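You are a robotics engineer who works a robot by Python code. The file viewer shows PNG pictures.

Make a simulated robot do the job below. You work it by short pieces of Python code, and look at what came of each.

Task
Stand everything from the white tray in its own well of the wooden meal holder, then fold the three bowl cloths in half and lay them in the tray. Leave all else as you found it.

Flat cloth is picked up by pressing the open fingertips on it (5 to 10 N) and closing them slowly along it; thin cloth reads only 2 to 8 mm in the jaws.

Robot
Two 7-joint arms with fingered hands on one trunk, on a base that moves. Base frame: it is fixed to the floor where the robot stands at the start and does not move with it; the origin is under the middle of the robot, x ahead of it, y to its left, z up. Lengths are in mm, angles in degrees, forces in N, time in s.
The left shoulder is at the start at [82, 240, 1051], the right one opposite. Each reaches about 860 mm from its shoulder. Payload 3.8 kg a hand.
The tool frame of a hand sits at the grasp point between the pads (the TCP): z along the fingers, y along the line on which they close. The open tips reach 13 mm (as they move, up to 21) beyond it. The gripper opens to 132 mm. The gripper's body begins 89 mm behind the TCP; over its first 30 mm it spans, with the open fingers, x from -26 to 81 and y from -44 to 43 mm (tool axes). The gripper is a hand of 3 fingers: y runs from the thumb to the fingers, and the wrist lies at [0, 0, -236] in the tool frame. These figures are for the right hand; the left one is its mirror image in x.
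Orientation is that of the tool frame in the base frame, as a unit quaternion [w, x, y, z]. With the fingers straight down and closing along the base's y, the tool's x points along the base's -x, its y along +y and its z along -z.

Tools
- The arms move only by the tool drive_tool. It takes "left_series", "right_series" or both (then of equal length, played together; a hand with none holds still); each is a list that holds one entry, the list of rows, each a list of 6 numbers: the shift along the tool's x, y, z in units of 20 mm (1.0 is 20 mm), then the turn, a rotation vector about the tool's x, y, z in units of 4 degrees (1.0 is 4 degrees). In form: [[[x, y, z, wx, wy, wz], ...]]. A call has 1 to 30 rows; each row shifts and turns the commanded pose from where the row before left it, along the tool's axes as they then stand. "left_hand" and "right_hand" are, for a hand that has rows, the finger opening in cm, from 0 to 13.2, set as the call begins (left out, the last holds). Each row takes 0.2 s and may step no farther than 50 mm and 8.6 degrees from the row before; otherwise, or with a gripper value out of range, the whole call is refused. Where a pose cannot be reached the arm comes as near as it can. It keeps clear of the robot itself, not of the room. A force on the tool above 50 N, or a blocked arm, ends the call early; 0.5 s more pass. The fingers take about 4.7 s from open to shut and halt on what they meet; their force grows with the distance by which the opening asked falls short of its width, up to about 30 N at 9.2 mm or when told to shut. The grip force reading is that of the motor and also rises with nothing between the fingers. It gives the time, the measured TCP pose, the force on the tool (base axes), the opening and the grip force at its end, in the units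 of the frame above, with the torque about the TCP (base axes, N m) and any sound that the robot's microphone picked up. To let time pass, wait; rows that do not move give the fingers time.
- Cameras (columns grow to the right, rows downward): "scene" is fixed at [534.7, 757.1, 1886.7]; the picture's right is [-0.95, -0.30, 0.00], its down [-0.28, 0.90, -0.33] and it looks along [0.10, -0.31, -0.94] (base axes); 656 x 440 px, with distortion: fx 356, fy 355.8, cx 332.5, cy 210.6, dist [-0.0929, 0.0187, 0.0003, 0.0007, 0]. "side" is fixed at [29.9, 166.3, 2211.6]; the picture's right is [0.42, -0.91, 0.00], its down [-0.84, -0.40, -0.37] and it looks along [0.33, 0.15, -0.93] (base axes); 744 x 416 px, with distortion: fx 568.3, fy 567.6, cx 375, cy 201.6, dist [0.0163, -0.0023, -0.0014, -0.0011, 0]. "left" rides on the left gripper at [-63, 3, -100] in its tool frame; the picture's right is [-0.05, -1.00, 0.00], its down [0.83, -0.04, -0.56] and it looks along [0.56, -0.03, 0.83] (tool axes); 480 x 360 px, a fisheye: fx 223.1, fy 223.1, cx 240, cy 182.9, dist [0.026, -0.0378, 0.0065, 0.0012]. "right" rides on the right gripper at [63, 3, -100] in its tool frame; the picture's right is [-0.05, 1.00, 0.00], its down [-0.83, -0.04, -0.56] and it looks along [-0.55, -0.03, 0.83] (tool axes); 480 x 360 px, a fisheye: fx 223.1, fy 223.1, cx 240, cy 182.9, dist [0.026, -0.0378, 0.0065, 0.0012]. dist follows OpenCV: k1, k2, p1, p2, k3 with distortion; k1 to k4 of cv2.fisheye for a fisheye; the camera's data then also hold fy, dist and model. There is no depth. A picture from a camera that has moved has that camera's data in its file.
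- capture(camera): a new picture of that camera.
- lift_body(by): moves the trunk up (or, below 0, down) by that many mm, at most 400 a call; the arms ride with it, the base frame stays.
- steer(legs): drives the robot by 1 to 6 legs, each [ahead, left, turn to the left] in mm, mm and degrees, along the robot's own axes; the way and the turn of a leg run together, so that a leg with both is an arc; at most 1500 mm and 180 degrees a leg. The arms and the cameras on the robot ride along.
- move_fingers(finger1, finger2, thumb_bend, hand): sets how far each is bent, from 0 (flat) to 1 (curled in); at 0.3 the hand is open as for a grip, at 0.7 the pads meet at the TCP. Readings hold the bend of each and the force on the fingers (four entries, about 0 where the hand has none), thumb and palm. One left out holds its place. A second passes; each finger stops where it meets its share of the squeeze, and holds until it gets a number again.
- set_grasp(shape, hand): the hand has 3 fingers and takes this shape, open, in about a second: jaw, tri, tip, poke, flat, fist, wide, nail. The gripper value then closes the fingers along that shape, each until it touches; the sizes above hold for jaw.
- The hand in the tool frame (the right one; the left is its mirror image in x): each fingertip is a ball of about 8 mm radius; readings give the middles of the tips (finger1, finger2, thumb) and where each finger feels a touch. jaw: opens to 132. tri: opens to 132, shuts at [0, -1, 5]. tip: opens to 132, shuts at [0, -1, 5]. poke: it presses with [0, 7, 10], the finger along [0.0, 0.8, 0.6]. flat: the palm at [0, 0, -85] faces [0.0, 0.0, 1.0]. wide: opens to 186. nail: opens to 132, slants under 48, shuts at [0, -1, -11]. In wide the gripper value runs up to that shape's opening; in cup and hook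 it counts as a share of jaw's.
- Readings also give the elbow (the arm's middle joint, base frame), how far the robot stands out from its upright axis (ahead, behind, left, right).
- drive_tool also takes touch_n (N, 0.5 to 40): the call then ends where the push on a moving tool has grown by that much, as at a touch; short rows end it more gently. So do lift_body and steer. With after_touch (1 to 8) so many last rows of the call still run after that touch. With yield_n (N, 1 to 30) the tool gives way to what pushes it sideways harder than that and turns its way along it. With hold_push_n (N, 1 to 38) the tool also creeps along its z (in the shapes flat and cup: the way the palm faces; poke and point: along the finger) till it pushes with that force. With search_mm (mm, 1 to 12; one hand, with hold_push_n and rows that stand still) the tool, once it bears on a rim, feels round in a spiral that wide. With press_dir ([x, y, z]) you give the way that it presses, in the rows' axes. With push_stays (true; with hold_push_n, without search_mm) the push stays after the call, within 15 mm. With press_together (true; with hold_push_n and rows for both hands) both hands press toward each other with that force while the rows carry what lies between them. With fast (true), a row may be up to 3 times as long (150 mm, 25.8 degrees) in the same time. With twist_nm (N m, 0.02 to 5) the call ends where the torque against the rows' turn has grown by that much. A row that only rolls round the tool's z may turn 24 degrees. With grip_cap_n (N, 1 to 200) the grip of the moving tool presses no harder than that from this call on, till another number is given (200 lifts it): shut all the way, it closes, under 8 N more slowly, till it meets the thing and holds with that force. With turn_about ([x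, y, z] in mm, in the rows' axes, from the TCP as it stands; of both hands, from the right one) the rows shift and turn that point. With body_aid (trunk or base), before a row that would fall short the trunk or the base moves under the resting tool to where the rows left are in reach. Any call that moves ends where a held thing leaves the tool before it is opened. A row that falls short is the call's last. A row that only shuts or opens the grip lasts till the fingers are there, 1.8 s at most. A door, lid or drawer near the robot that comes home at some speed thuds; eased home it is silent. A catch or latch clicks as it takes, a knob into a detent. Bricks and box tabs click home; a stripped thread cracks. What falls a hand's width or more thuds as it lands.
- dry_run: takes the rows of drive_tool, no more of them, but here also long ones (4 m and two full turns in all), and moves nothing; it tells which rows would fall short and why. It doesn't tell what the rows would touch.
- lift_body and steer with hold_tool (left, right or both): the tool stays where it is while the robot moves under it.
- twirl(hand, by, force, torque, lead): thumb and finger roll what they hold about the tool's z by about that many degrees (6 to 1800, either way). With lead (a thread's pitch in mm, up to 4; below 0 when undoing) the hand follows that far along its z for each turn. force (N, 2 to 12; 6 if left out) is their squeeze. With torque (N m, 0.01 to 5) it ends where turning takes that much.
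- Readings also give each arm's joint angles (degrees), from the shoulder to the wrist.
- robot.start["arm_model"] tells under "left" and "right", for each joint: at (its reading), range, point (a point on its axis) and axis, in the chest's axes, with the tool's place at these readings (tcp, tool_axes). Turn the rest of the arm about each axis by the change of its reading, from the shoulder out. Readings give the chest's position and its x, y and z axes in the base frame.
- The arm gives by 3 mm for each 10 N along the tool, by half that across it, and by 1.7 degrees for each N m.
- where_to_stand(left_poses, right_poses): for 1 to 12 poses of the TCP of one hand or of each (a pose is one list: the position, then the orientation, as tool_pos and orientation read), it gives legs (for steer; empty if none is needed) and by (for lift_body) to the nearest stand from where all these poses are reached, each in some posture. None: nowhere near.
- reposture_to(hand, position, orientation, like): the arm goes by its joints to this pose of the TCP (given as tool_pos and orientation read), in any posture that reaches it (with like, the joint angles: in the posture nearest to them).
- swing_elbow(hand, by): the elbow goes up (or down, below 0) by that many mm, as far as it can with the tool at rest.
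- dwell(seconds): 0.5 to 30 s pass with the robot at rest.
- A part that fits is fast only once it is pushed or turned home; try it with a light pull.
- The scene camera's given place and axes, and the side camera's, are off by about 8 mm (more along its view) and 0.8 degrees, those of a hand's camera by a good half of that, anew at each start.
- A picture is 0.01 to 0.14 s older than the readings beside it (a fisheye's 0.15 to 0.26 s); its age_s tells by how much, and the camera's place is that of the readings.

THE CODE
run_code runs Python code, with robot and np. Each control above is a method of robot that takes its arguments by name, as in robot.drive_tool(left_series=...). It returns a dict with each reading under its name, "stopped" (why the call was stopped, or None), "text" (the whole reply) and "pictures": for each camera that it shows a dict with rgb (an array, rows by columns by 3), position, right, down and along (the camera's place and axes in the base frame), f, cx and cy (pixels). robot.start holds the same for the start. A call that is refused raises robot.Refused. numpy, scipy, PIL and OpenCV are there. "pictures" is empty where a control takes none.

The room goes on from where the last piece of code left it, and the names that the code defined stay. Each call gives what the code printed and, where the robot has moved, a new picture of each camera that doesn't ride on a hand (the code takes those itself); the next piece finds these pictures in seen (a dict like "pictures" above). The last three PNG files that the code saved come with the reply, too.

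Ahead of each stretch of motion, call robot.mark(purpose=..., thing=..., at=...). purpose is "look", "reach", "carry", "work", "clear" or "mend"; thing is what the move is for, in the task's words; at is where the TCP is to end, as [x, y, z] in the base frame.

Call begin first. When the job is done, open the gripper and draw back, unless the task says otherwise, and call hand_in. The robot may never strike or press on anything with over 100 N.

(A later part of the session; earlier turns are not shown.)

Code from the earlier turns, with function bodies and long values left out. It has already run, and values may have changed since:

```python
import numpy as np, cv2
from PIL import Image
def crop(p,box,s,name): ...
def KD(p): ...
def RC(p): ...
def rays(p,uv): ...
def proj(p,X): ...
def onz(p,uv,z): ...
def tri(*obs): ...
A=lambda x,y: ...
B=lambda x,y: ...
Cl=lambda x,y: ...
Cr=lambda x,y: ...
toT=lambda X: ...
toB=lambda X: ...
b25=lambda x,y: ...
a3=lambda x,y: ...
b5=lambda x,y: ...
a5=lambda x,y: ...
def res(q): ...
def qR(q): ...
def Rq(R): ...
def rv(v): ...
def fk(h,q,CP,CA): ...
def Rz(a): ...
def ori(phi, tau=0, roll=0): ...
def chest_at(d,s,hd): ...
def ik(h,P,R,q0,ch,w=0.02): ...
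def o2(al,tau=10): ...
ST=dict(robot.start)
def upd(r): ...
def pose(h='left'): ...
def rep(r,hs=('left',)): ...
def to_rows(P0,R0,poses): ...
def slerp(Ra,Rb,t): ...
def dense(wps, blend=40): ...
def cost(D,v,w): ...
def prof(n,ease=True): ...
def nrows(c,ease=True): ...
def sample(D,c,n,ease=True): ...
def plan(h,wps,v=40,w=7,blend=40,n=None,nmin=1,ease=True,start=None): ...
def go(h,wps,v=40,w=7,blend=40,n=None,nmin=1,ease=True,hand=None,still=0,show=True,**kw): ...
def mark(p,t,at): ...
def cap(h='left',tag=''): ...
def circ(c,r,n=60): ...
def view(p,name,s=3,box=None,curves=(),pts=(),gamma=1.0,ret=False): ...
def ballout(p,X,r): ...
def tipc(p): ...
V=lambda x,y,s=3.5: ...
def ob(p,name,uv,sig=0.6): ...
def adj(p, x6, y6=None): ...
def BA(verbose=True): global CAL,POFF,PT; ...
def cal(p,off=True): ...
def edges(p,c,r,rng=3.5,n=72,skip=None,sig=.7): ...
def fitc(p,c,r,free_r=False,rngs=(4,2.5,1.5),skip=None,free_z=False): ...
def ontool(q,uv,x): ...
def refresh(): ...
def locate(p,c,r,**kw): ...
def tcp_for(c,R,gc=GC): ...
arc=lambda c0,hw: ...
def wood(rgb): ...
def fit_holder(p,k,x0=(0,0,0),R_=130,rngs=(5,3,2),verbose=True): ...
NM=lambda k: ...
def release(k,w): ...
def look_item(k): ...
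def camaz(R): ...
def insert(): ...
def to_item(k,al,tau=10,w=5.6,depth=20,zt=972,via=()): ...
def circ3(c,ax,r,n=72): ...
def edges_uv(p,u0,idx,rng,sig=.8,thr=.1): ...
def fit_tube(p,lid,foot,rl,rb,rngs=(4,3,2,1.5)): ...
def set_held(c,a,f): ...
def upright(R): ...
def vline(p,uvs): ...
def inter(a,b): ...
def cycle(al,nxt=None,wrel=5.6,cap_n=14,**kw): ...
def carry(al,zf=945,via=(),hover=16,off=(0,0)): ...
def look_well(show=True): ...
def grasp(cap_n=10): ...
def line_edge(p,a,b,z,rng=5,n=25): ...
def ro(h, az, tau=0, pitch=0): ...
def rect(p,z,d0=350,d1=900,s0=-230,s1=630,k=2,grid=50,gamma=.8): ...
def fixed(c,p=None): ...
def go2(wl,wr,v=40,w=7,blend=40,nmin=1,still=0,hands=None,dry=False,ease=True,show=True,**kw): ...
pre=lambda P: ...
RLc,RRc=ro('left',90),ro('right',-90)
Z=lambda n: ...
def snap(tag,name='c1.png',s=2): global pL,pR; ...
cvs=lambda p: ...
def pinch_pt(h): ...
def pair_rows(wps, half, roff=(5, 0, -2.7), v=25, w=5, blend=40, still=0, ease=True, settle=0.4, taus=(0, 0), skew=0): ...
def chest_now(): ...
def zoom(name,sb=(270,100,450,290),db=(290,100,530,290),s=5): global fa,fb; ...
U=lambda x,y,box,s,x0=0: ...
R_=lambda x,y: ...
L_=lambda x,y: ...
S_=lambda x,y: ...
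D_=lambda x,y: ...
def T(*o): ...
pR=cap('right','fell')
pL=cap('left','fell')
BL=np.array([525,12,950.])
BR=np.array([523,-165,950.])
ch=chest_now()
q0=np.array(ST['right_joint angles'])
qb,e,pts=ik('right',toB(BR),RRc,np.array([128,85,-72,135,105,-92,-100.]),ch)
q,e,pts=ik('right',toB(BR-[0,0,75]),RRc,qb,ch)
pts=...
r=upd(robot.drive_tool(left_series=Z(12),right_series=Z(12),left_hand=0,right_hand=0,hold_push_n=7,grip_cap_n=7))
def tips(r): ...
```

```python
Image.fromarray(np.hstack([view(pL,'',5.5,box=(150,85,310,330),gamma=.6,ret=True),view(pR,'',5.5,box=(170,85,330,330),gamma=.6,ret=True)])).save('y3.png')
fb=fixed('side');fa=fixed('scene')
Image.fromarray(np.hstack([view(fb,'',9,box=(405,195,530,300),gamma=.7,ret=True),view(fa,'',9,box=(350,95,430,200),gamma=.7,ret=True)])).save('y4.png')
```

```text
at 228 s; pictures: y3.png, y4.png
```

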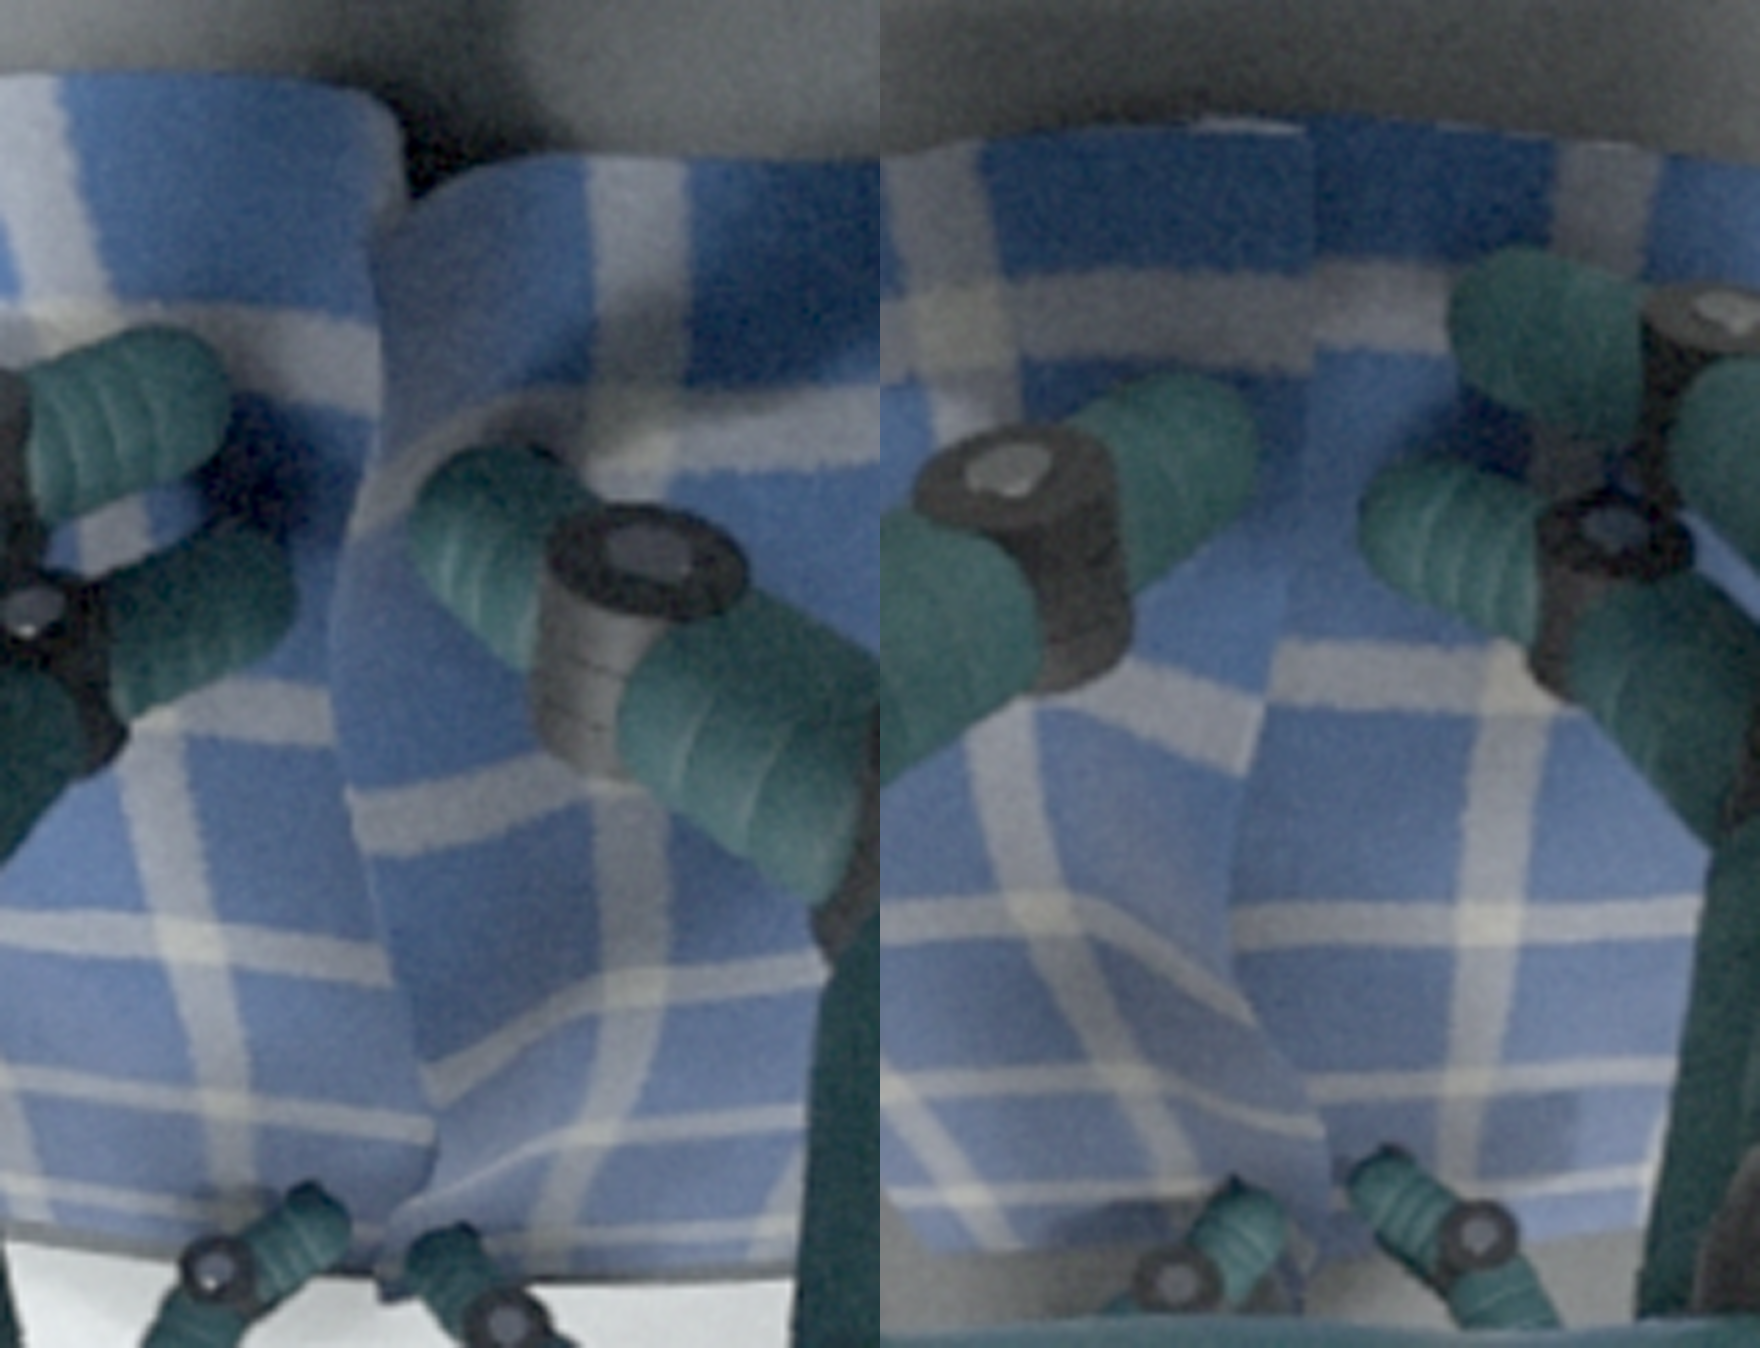

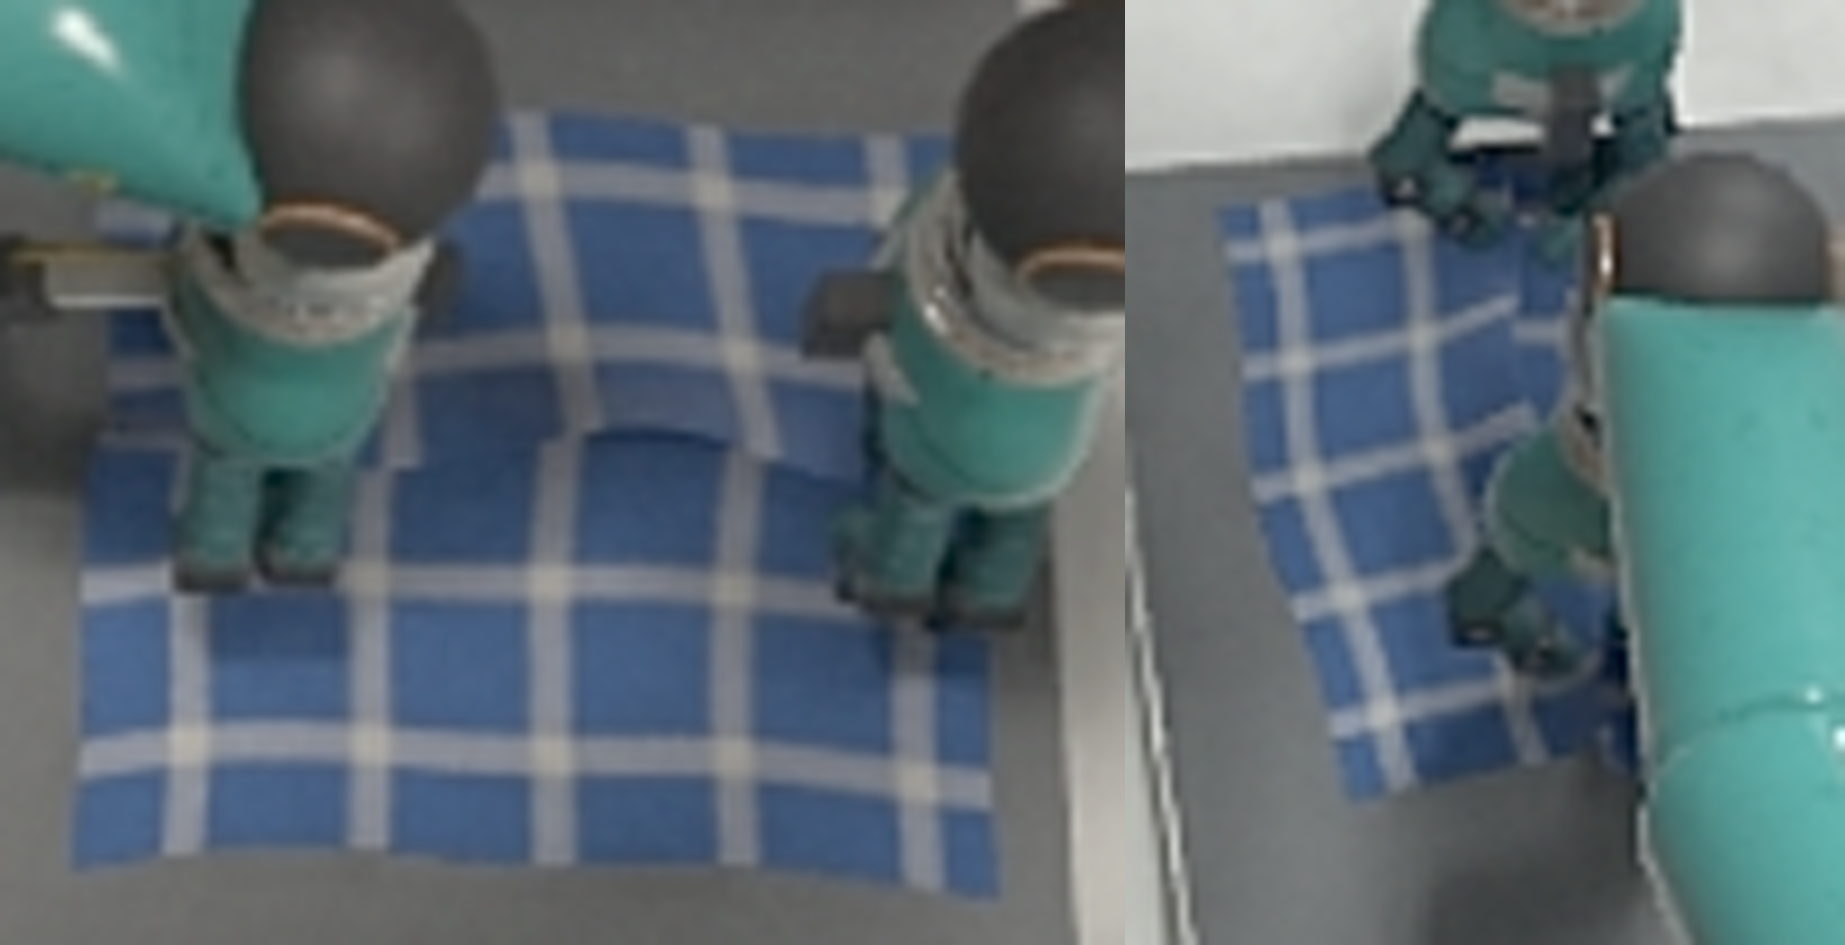

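```python
mark('mend','blue bowl cloth',(527,13,886))
r=upd(robot.drive_tool(left_series=Z(10),right_series=Z(10),left_hand=7.2,right_hand=7.2,hold_push_n=5,grip_cap_n=200));rep(r,('left','right'));tips(r)
snap('openB','c8.png')
```

```text
t 231.7 stopped: None chest [169.6, 103.2, 1063.6] {}
  left T [527.2  13.1 877.8] z-axis [  -0.4   -0.1 -100. ] camaz 89.7 F [0.7 1.  6.3] w 73.0 gf 0.0 [0.1, 0.0, 0.0, 0.1, 0.0, 0.0] 
    elbow [ 539.8  299.2 1199. ] q [137.5, 42.1, -93.3, 115.6, -72.4, 71.8, 97.5]
  right T [ 521.7 -166.5  874.7] z-axis [  -0.4    0.2 -100. ] camaz -89.8 F [-2.3 -0.6  5.4] w 47.0 gf 0.9 [0.0, 0.0, 0.1, 0.0, 0.0, 0.0] 
    elbow [ 441.2 -453.6 1140.8] q [115.5, 83.1, -77.6, 136.9, 101.0, -82.9, -100.5]
   left 73.0 0.0 [[-12.3, 47.2, 4.7], [12.0, 44.4, 4.6], [0.2, -44.1, 4.0]] [0.46, 0.48, 0.48]
   right 47.0 0.9 [[11.5, 27.0, 4.9], [-11.8, 36.2, 4.9], [-0.1, -30.3, 3.5]] [0.58, 0.53, 0.56]
at 232 s; pictures: scene, side, c8.png
```

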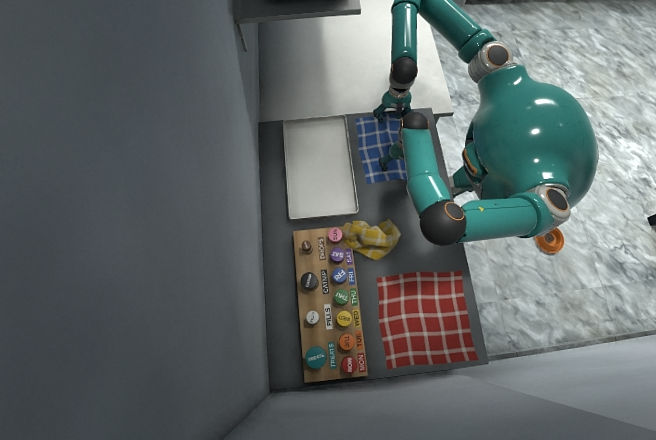

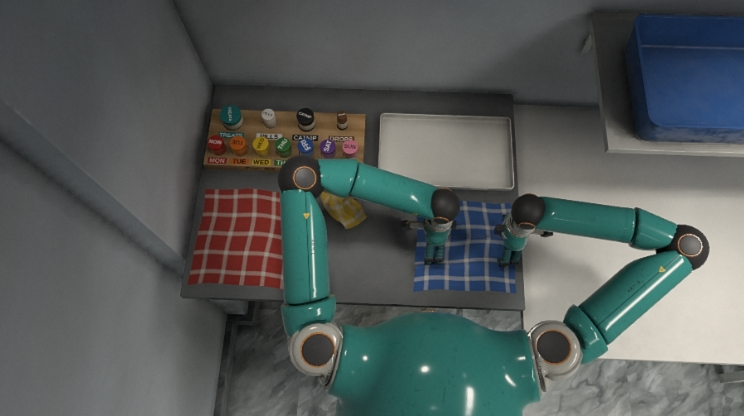

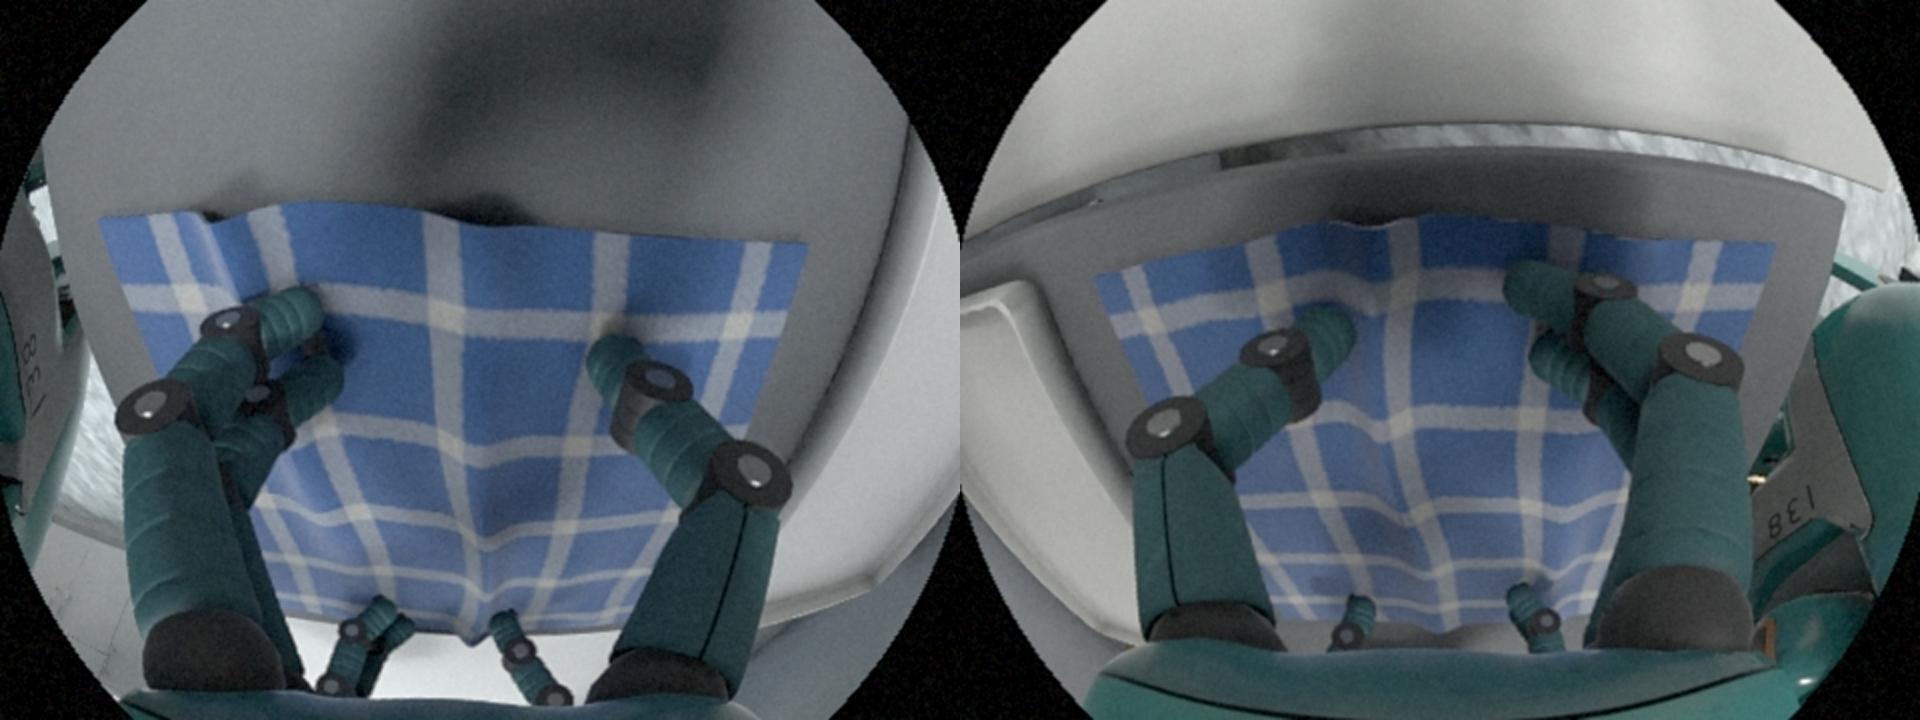

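```python
PL0=toT(pose('left')[0]);PR0=toT(pose('right')[0])
r=go2([(PL0+[0,0,22],RLc)],[(PR0+[0,0,22],RRc)],v=10,show=False)
r=upd(robot.drive_tool(left_series=Z(1),right_series=Z(1),left_hand=4.2,right_hand=4.2));rep(r,('left','right'));tips(r)
snap('upB','c9.png')
Image.fromarray(np.hstack([rect(cal(x,False),z,370,670,-220,80,k=3) for x,z in((pL,861),(pR,859))])).save('c10.png')
```

```text
t 234.1 stopped: None chest [170.2, 103.3, 1063.4] {}
  left T [527.1  13.4 896.9] z-axis [   0.2    0.1 -100. ] camaz 89.7 F [-0.1  0.2 -0.4] w 41.3 gf 0.0 [0.0, 0.1, 0.0, 0.0, 0.1, 0.0] 
    elbow [ 535.5  302.1 1208.1] q [139.1, 42.9, -91.7, 115.5, -70.4, 73.6, 97.1]
  right T [ 522.6 -166.4  895.2] z-axis [   0.    0. -100.] camaz -90.3 F [ 0.1 -0.  -0.1] w 40.6 gf 0.1 [0.0, 0.0, 0.0, 0.1, 0.1, 0.0] 
    elbow [ 438.4 -453.3 1149.1] q [117.8, 83.6, -75.6, 136.3, 104.3, -85.2, -100.5]
   left 41.3 0.0 [[-12.0, 28.1, 5.0], [12.3, 27.7, 4.5], [-0.2, -29.1, 4.3]] [0.58, 0.58, 0.57]
   right 40.6 0.1 [[11.6, 27.4, 5.4], [-12.0, 28.7, 4.6], [-0.1, -29.9, 3.6]] [0.58, 0.58, 0.58]
at 234 s; pictures: scene, side, c9.png, c10.png
```

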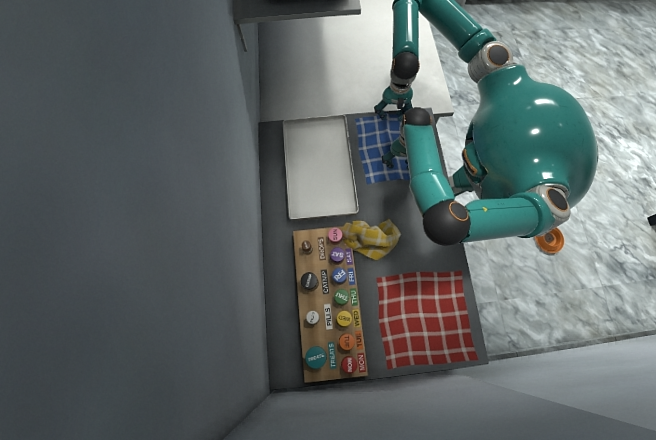

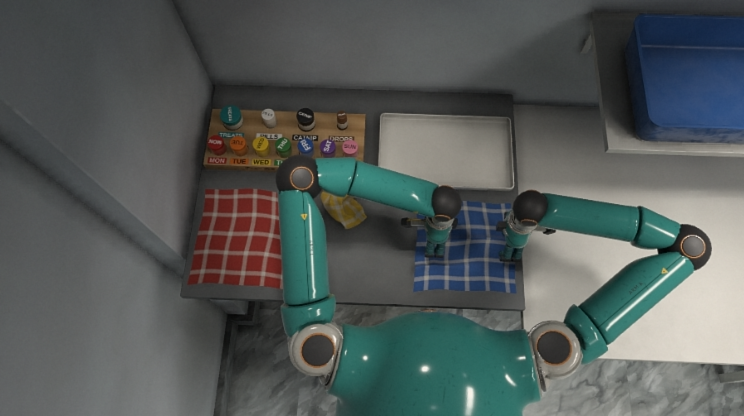

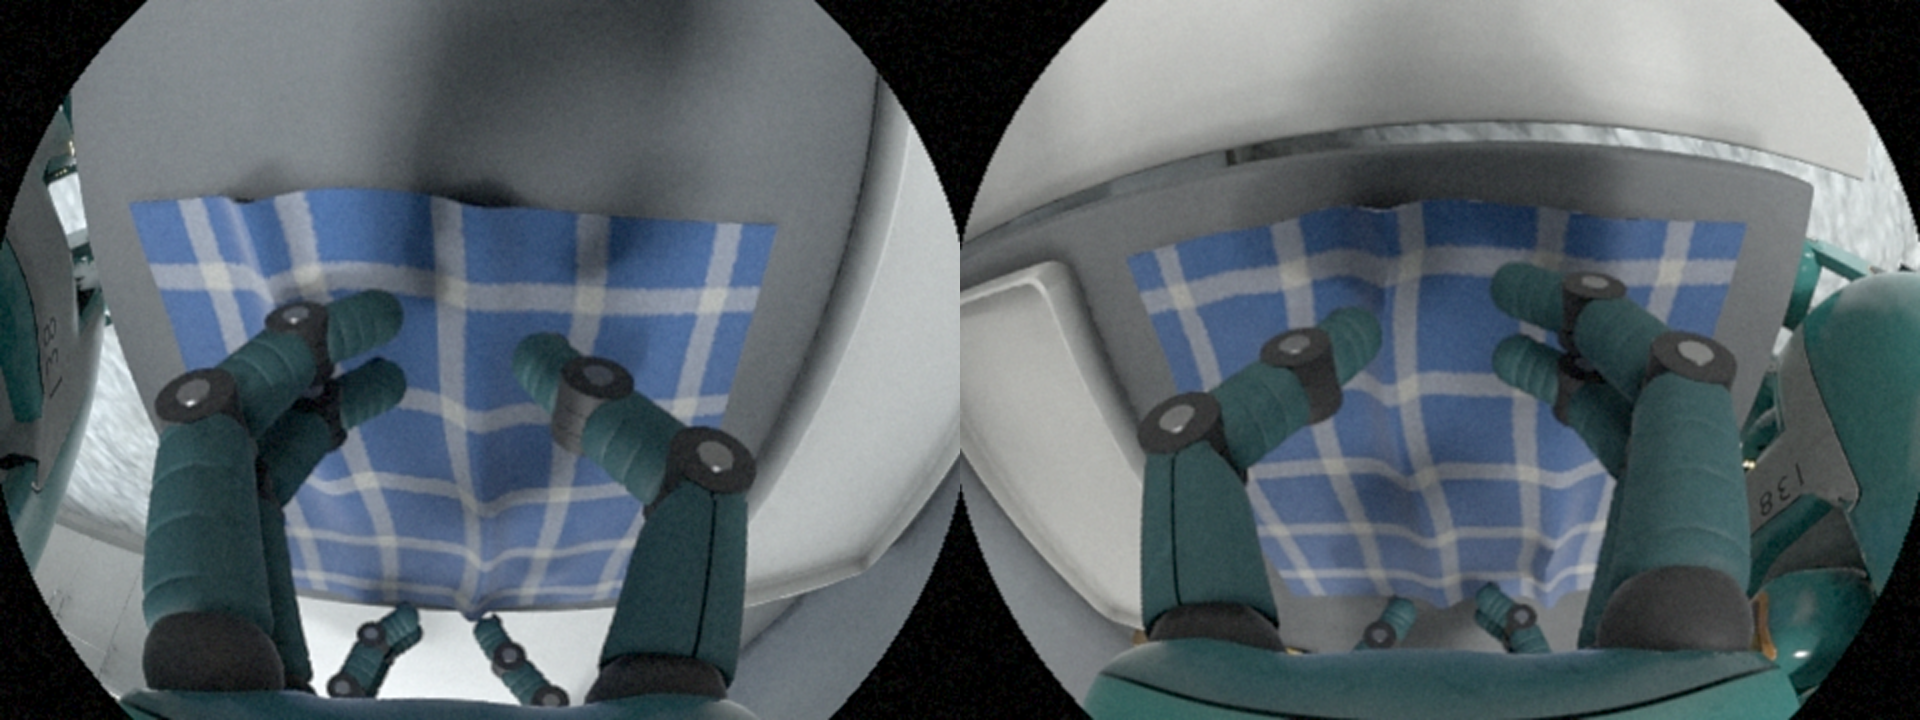

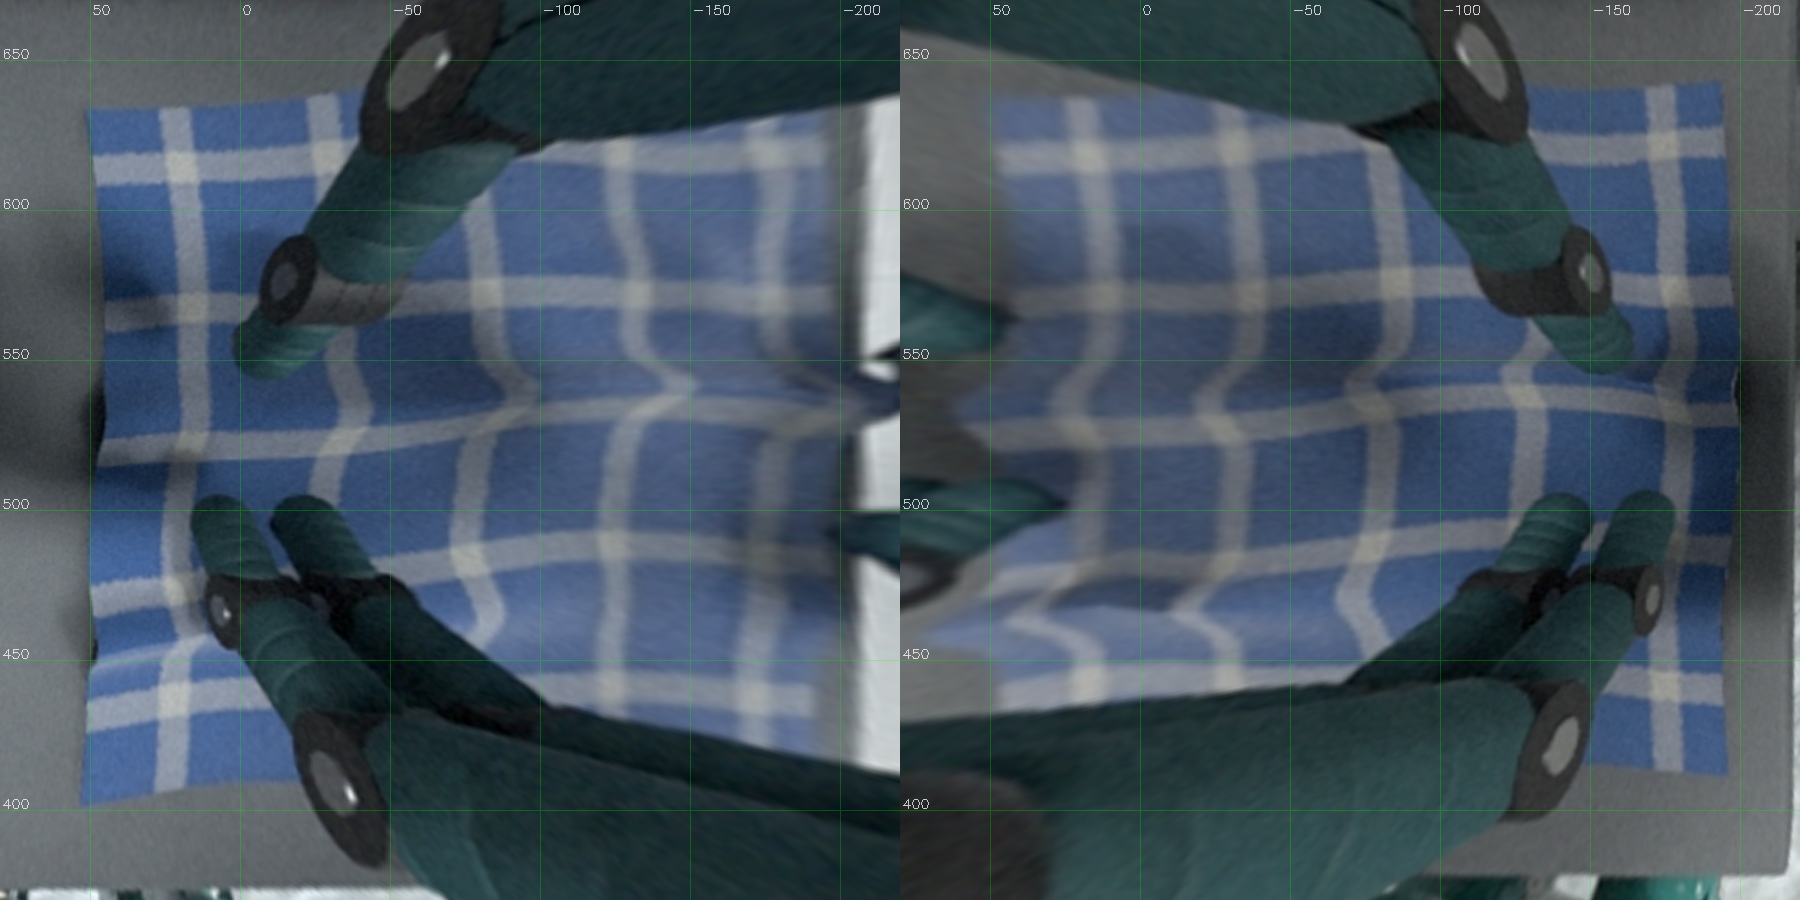

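```python
mark('mend','blue bowl cloth',(532,13,877))
r=go2([((532,13,882),RLc)],[((540,-166,879),RRc)],v=10,show=False)
r=upd(robot.drive_tool(left_series=Z(4),right_series=Z(4),hold_push_n=5));rep(r,('left','right'))
mark('work','blue bowl cloth',(532,13,877))
r=upd(robot.drive_tool(left_series=Z(8),right_series=Z(8),left_hand=0,right_hand=0,hold_push_n=5,grip_cap_n=11));rep(r,('left','right'));tips(r)
snap('pinchB2','c11.png')
Image.fromarray(np.hstack([view(pL,'',5,box=(150,80,330,320),gamma=.6,ret=True),view(pR,'',5,box=(160,80,340,320),gamma=.6,ret=True)])).save('c12.png')
```

```text
t 236.5 stopped: None chest [169.8, 103.2, 1063.7] {}
  left T [532.1  13.1 878.3] z-axis [   0.6    0.2 -100. ] camaz 90.2 F [0.5 0.7 6. ] w 41.9 gf 0.1 [0.0, 0.1, 0.1, 0.0, 0.0, 0.1] 
    elbow [ 540.3  300.1 1198.2] q [137.3, 42.0, -93.1, 115.2, -73.1, 72.2, 97.8]
  right T [ 540.2 -166.3  875. ] z-axis [   0.1   -0.2 -100. ] camaz -90.3 F [ 0.2 -1.2  7.4] w 41.9 gf 0.1 [0.0, 0.1, 0.1, 0.0, 0.0, 0.1] 
    elbow [ 447.5 -449.4 1138. ] q [114.7, 81.6, -77.0, 133.2, 100.5, -83.8, -102.3]
t 241.7 stopped: None chest [169.7, 103.2, 1063.7] {}
  left T [531.7  12.7 877.1] z-axis [   0.6    0.2 -100. ] camaz 90.3 F [0.6 0.5 6.3] w 6.7 gf 10.5 [0.1, 0.1, 0.0, 0.0, 0.0, 0.1] 
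    elbow [ 540.7  298.8 1196.9] q [137.3, 41.9, -93.2, 115.3, -73.3, 72.1, 98.1]
  right T [ 539.7 -165.8  875.8] z-axis [   0.3   -0.5 -100. ] camaz -90.3 F [-1.8 -0.1  5.1] w 0.0 gf 10.8 [0.1, 0.0, 0.0, 0.0, 0.0, 0.1] 
    elbow [ 447.9 -448.7 1137.9] q [114.9, 81.5, -76.8, 133.4, 100.5, -84.1, -102.1]
   left 6.7 10.5 [[-12.7, 19.0, 3.5], [12.4, 13.9, 4.1], [-0.4, 1.4, 0.9]] [0.64, 0.67, 0.7]
   right 0.0 10.8 [[12.5, 3.7, 6.0], [-12.0, 5.3, 3.7], [0.0, -8.0, 4.4]] [0.71, 0.71, 0.7]
at 242 s; pictures: scene, side, c11.png, c12.png
```

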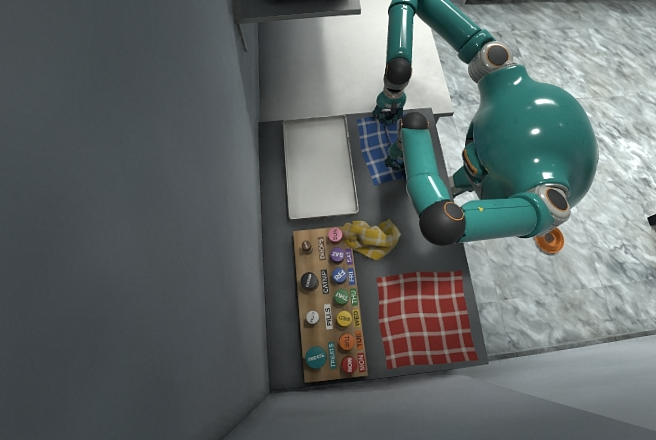

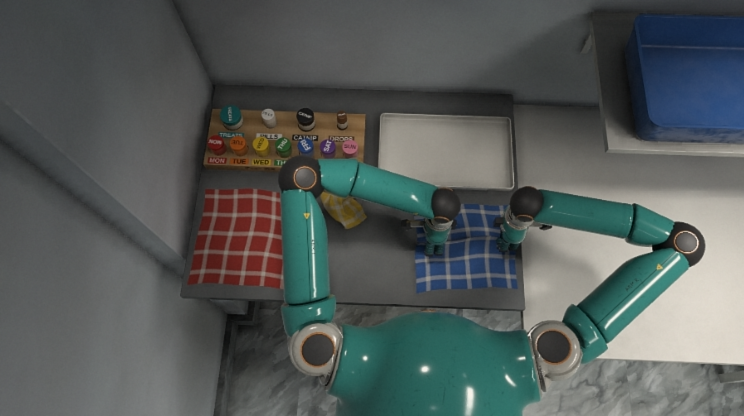

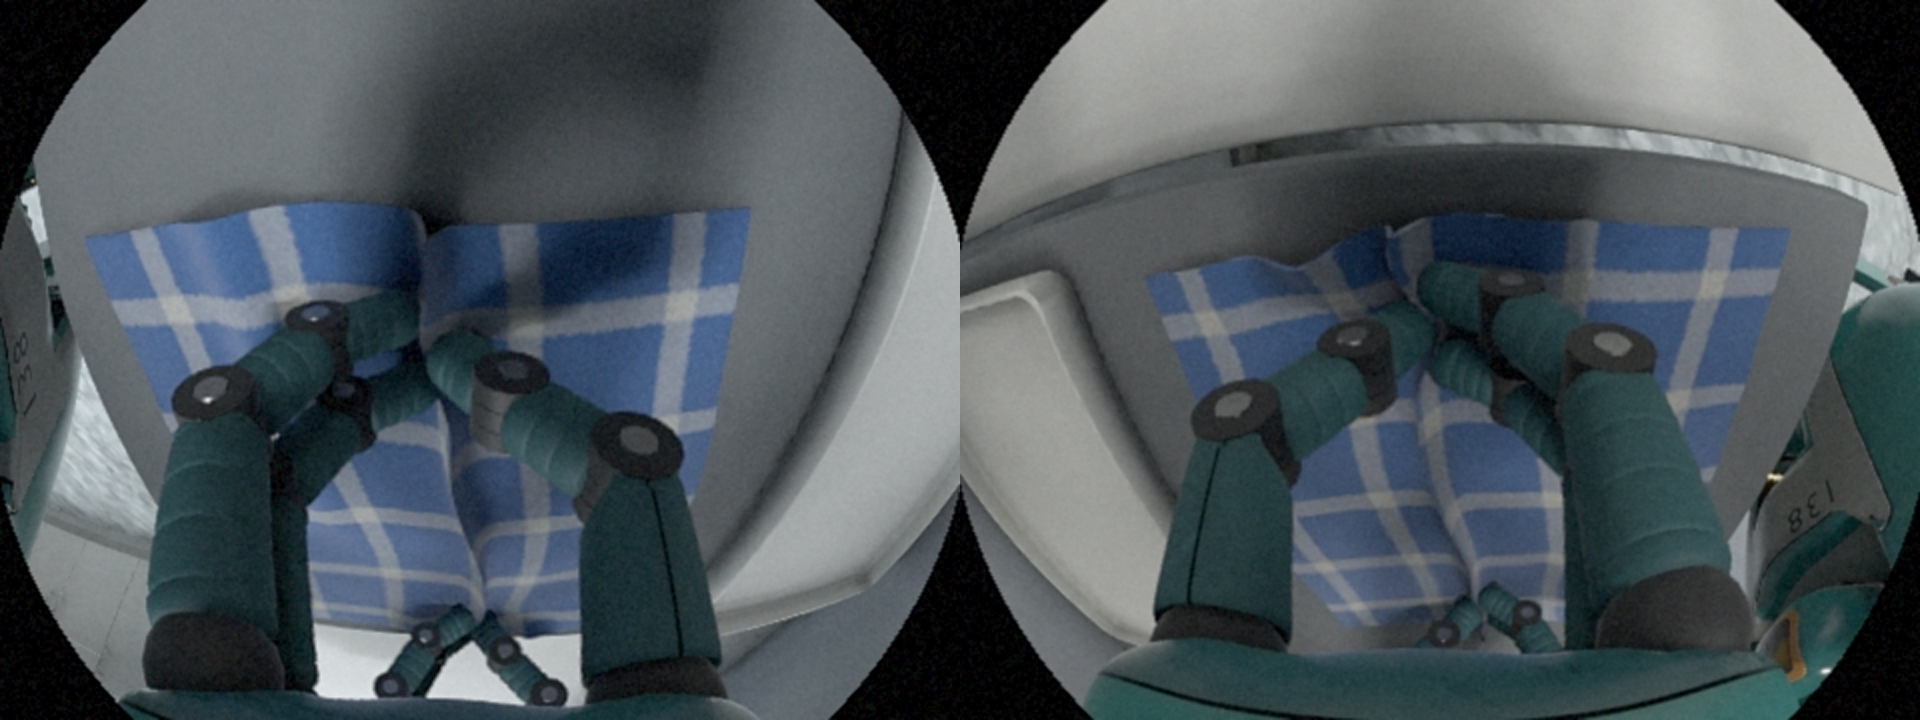

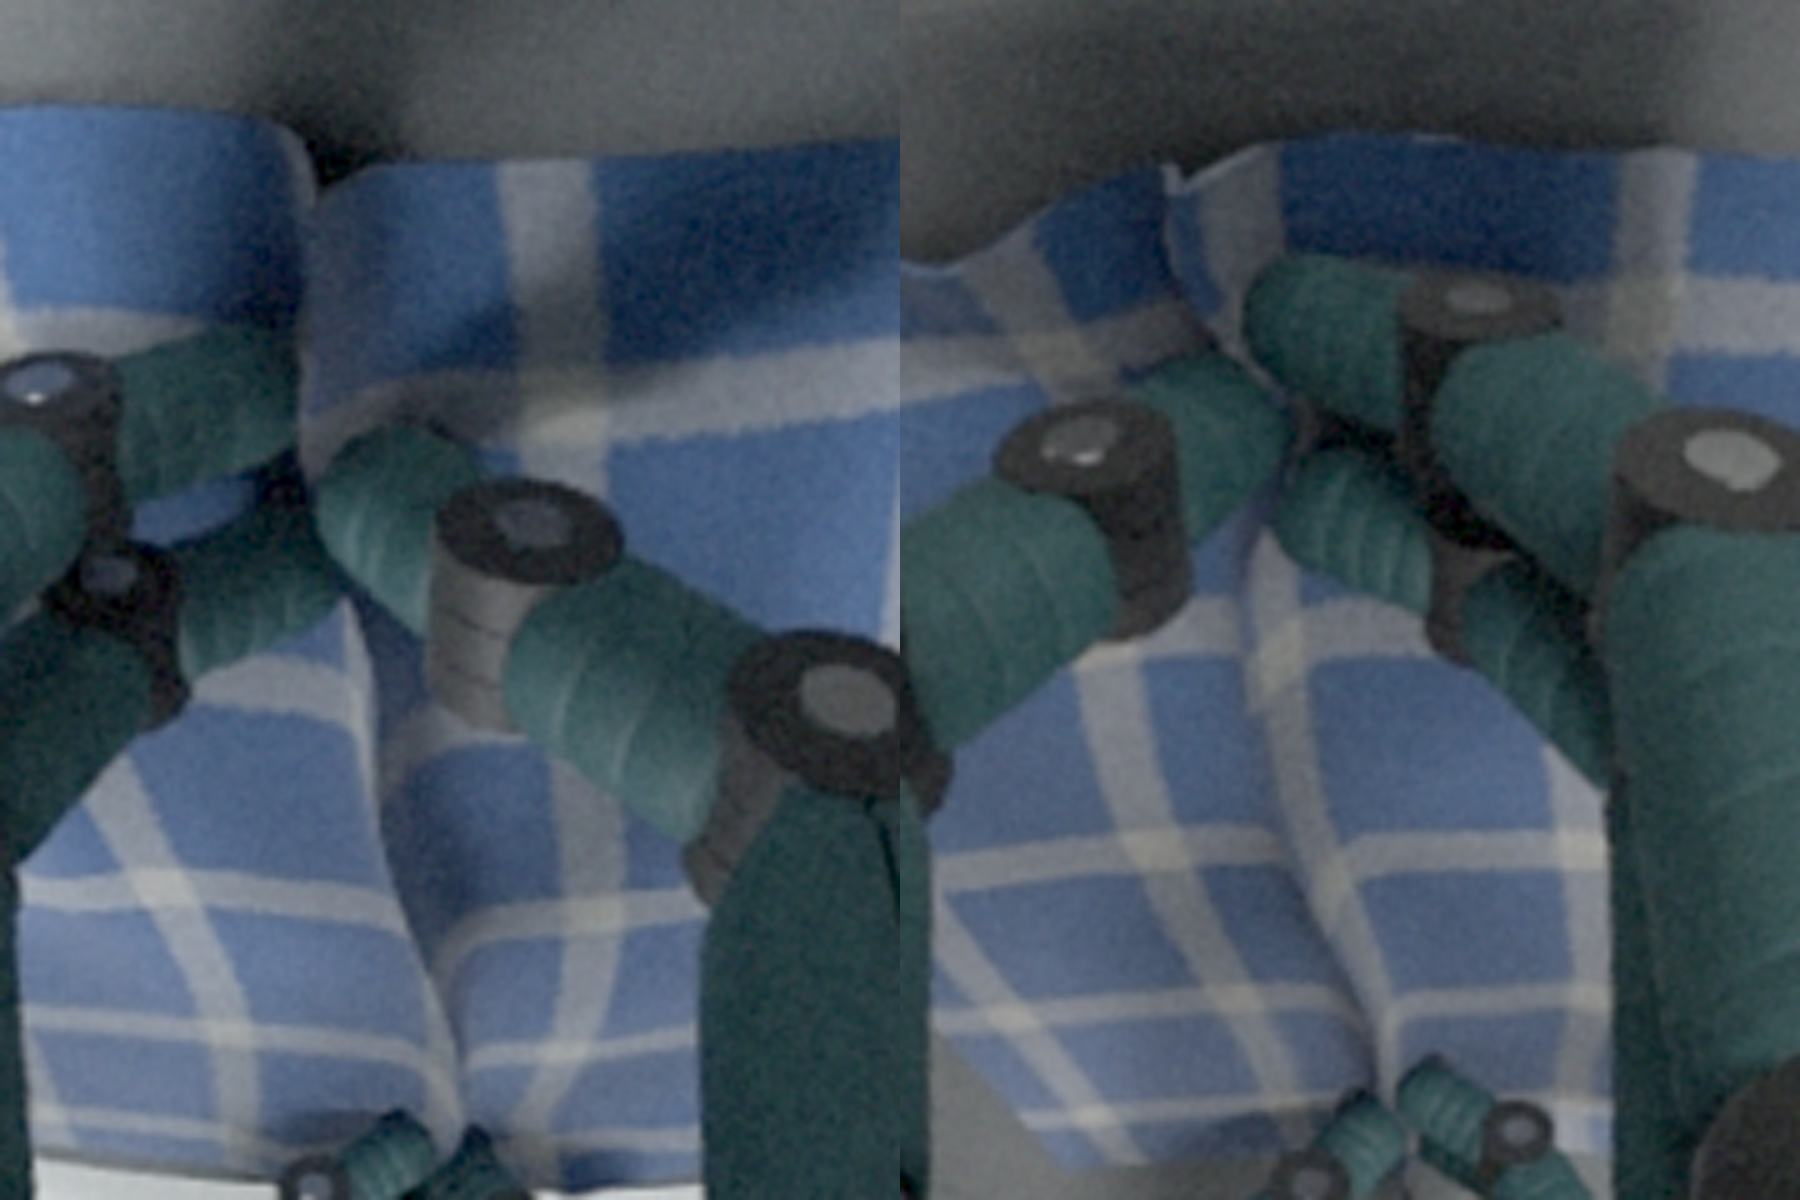

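```python
print(r['left_wrist_torque'],r['right_wrist_torque'])
PR0=toT(pose('right')[0])
mark('mend','blue bowl cloth',PR0+[0,0,22])
r=go('right',[(PR0+[0,0,22],RRc)],v=8,hand=5.0,still=5,grip_cap_n=200);rep(r);tips(r)
snap('upB2','c13.png')
Image.fromarray(np.hstack([rect(cal(x,False),z,370,670,-220,80,k=3) for x,z in((pL,861),(pR,859))])).save('c14.png')
```

```text
[0.04, 0.15, 0.03] [-0.1, 0.03, -0.04]
t 243.6 stopped: None chest [170.2, 103.2, 1063.6] {}
  right T [ 540.4 -166.2  896.3] z-axis [  -0.2    0.6 -100. ] camaz -89.8 F [-0.  -0.1  0. ] w 50.2 gf 0.1 [0.0, 0.0, 0.0, 0.0, 0.0, 0.1] 
    elbow [ 443.9 -450.4 1144.9] q [116.6, 82.5, -74.8, 132.4, 104.0, -85.9, -103.8]
t 243.6 stopped: None chest [170.2, 103.2, 1063.6] {}
  left T [531.8  12.9 877.2] z-axis [   0.7   -0.  -100. ] camaz 90.3 F [-0.1 -1.2  4.7] w 6.4 gf 10.9 [0.0, 0.1, 0.0, 0.1, 0.0, 0.1] 
    elbow [ 540.   300.1 1197. ] q [137.2, 42.1, -93.1, 115.4, -73.3, 72.0, 98.1]
   left 6.4 10.9 [[-12.7, 19.0, 3.5], [12.4, 13.9, 4.1], [-0.4, 1.4, 0.9]] [0.64, 0.67, 0.7]
   right 50.2 0.1 [[12.4, 32.7, 4.6], [-11.4, 32.3, 5.3], [-0.3, -33.8, 4.4]] [0.55, 0.55, 0.55]
at 244 s; pictures: scene, side, c13.png, c14.png
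```

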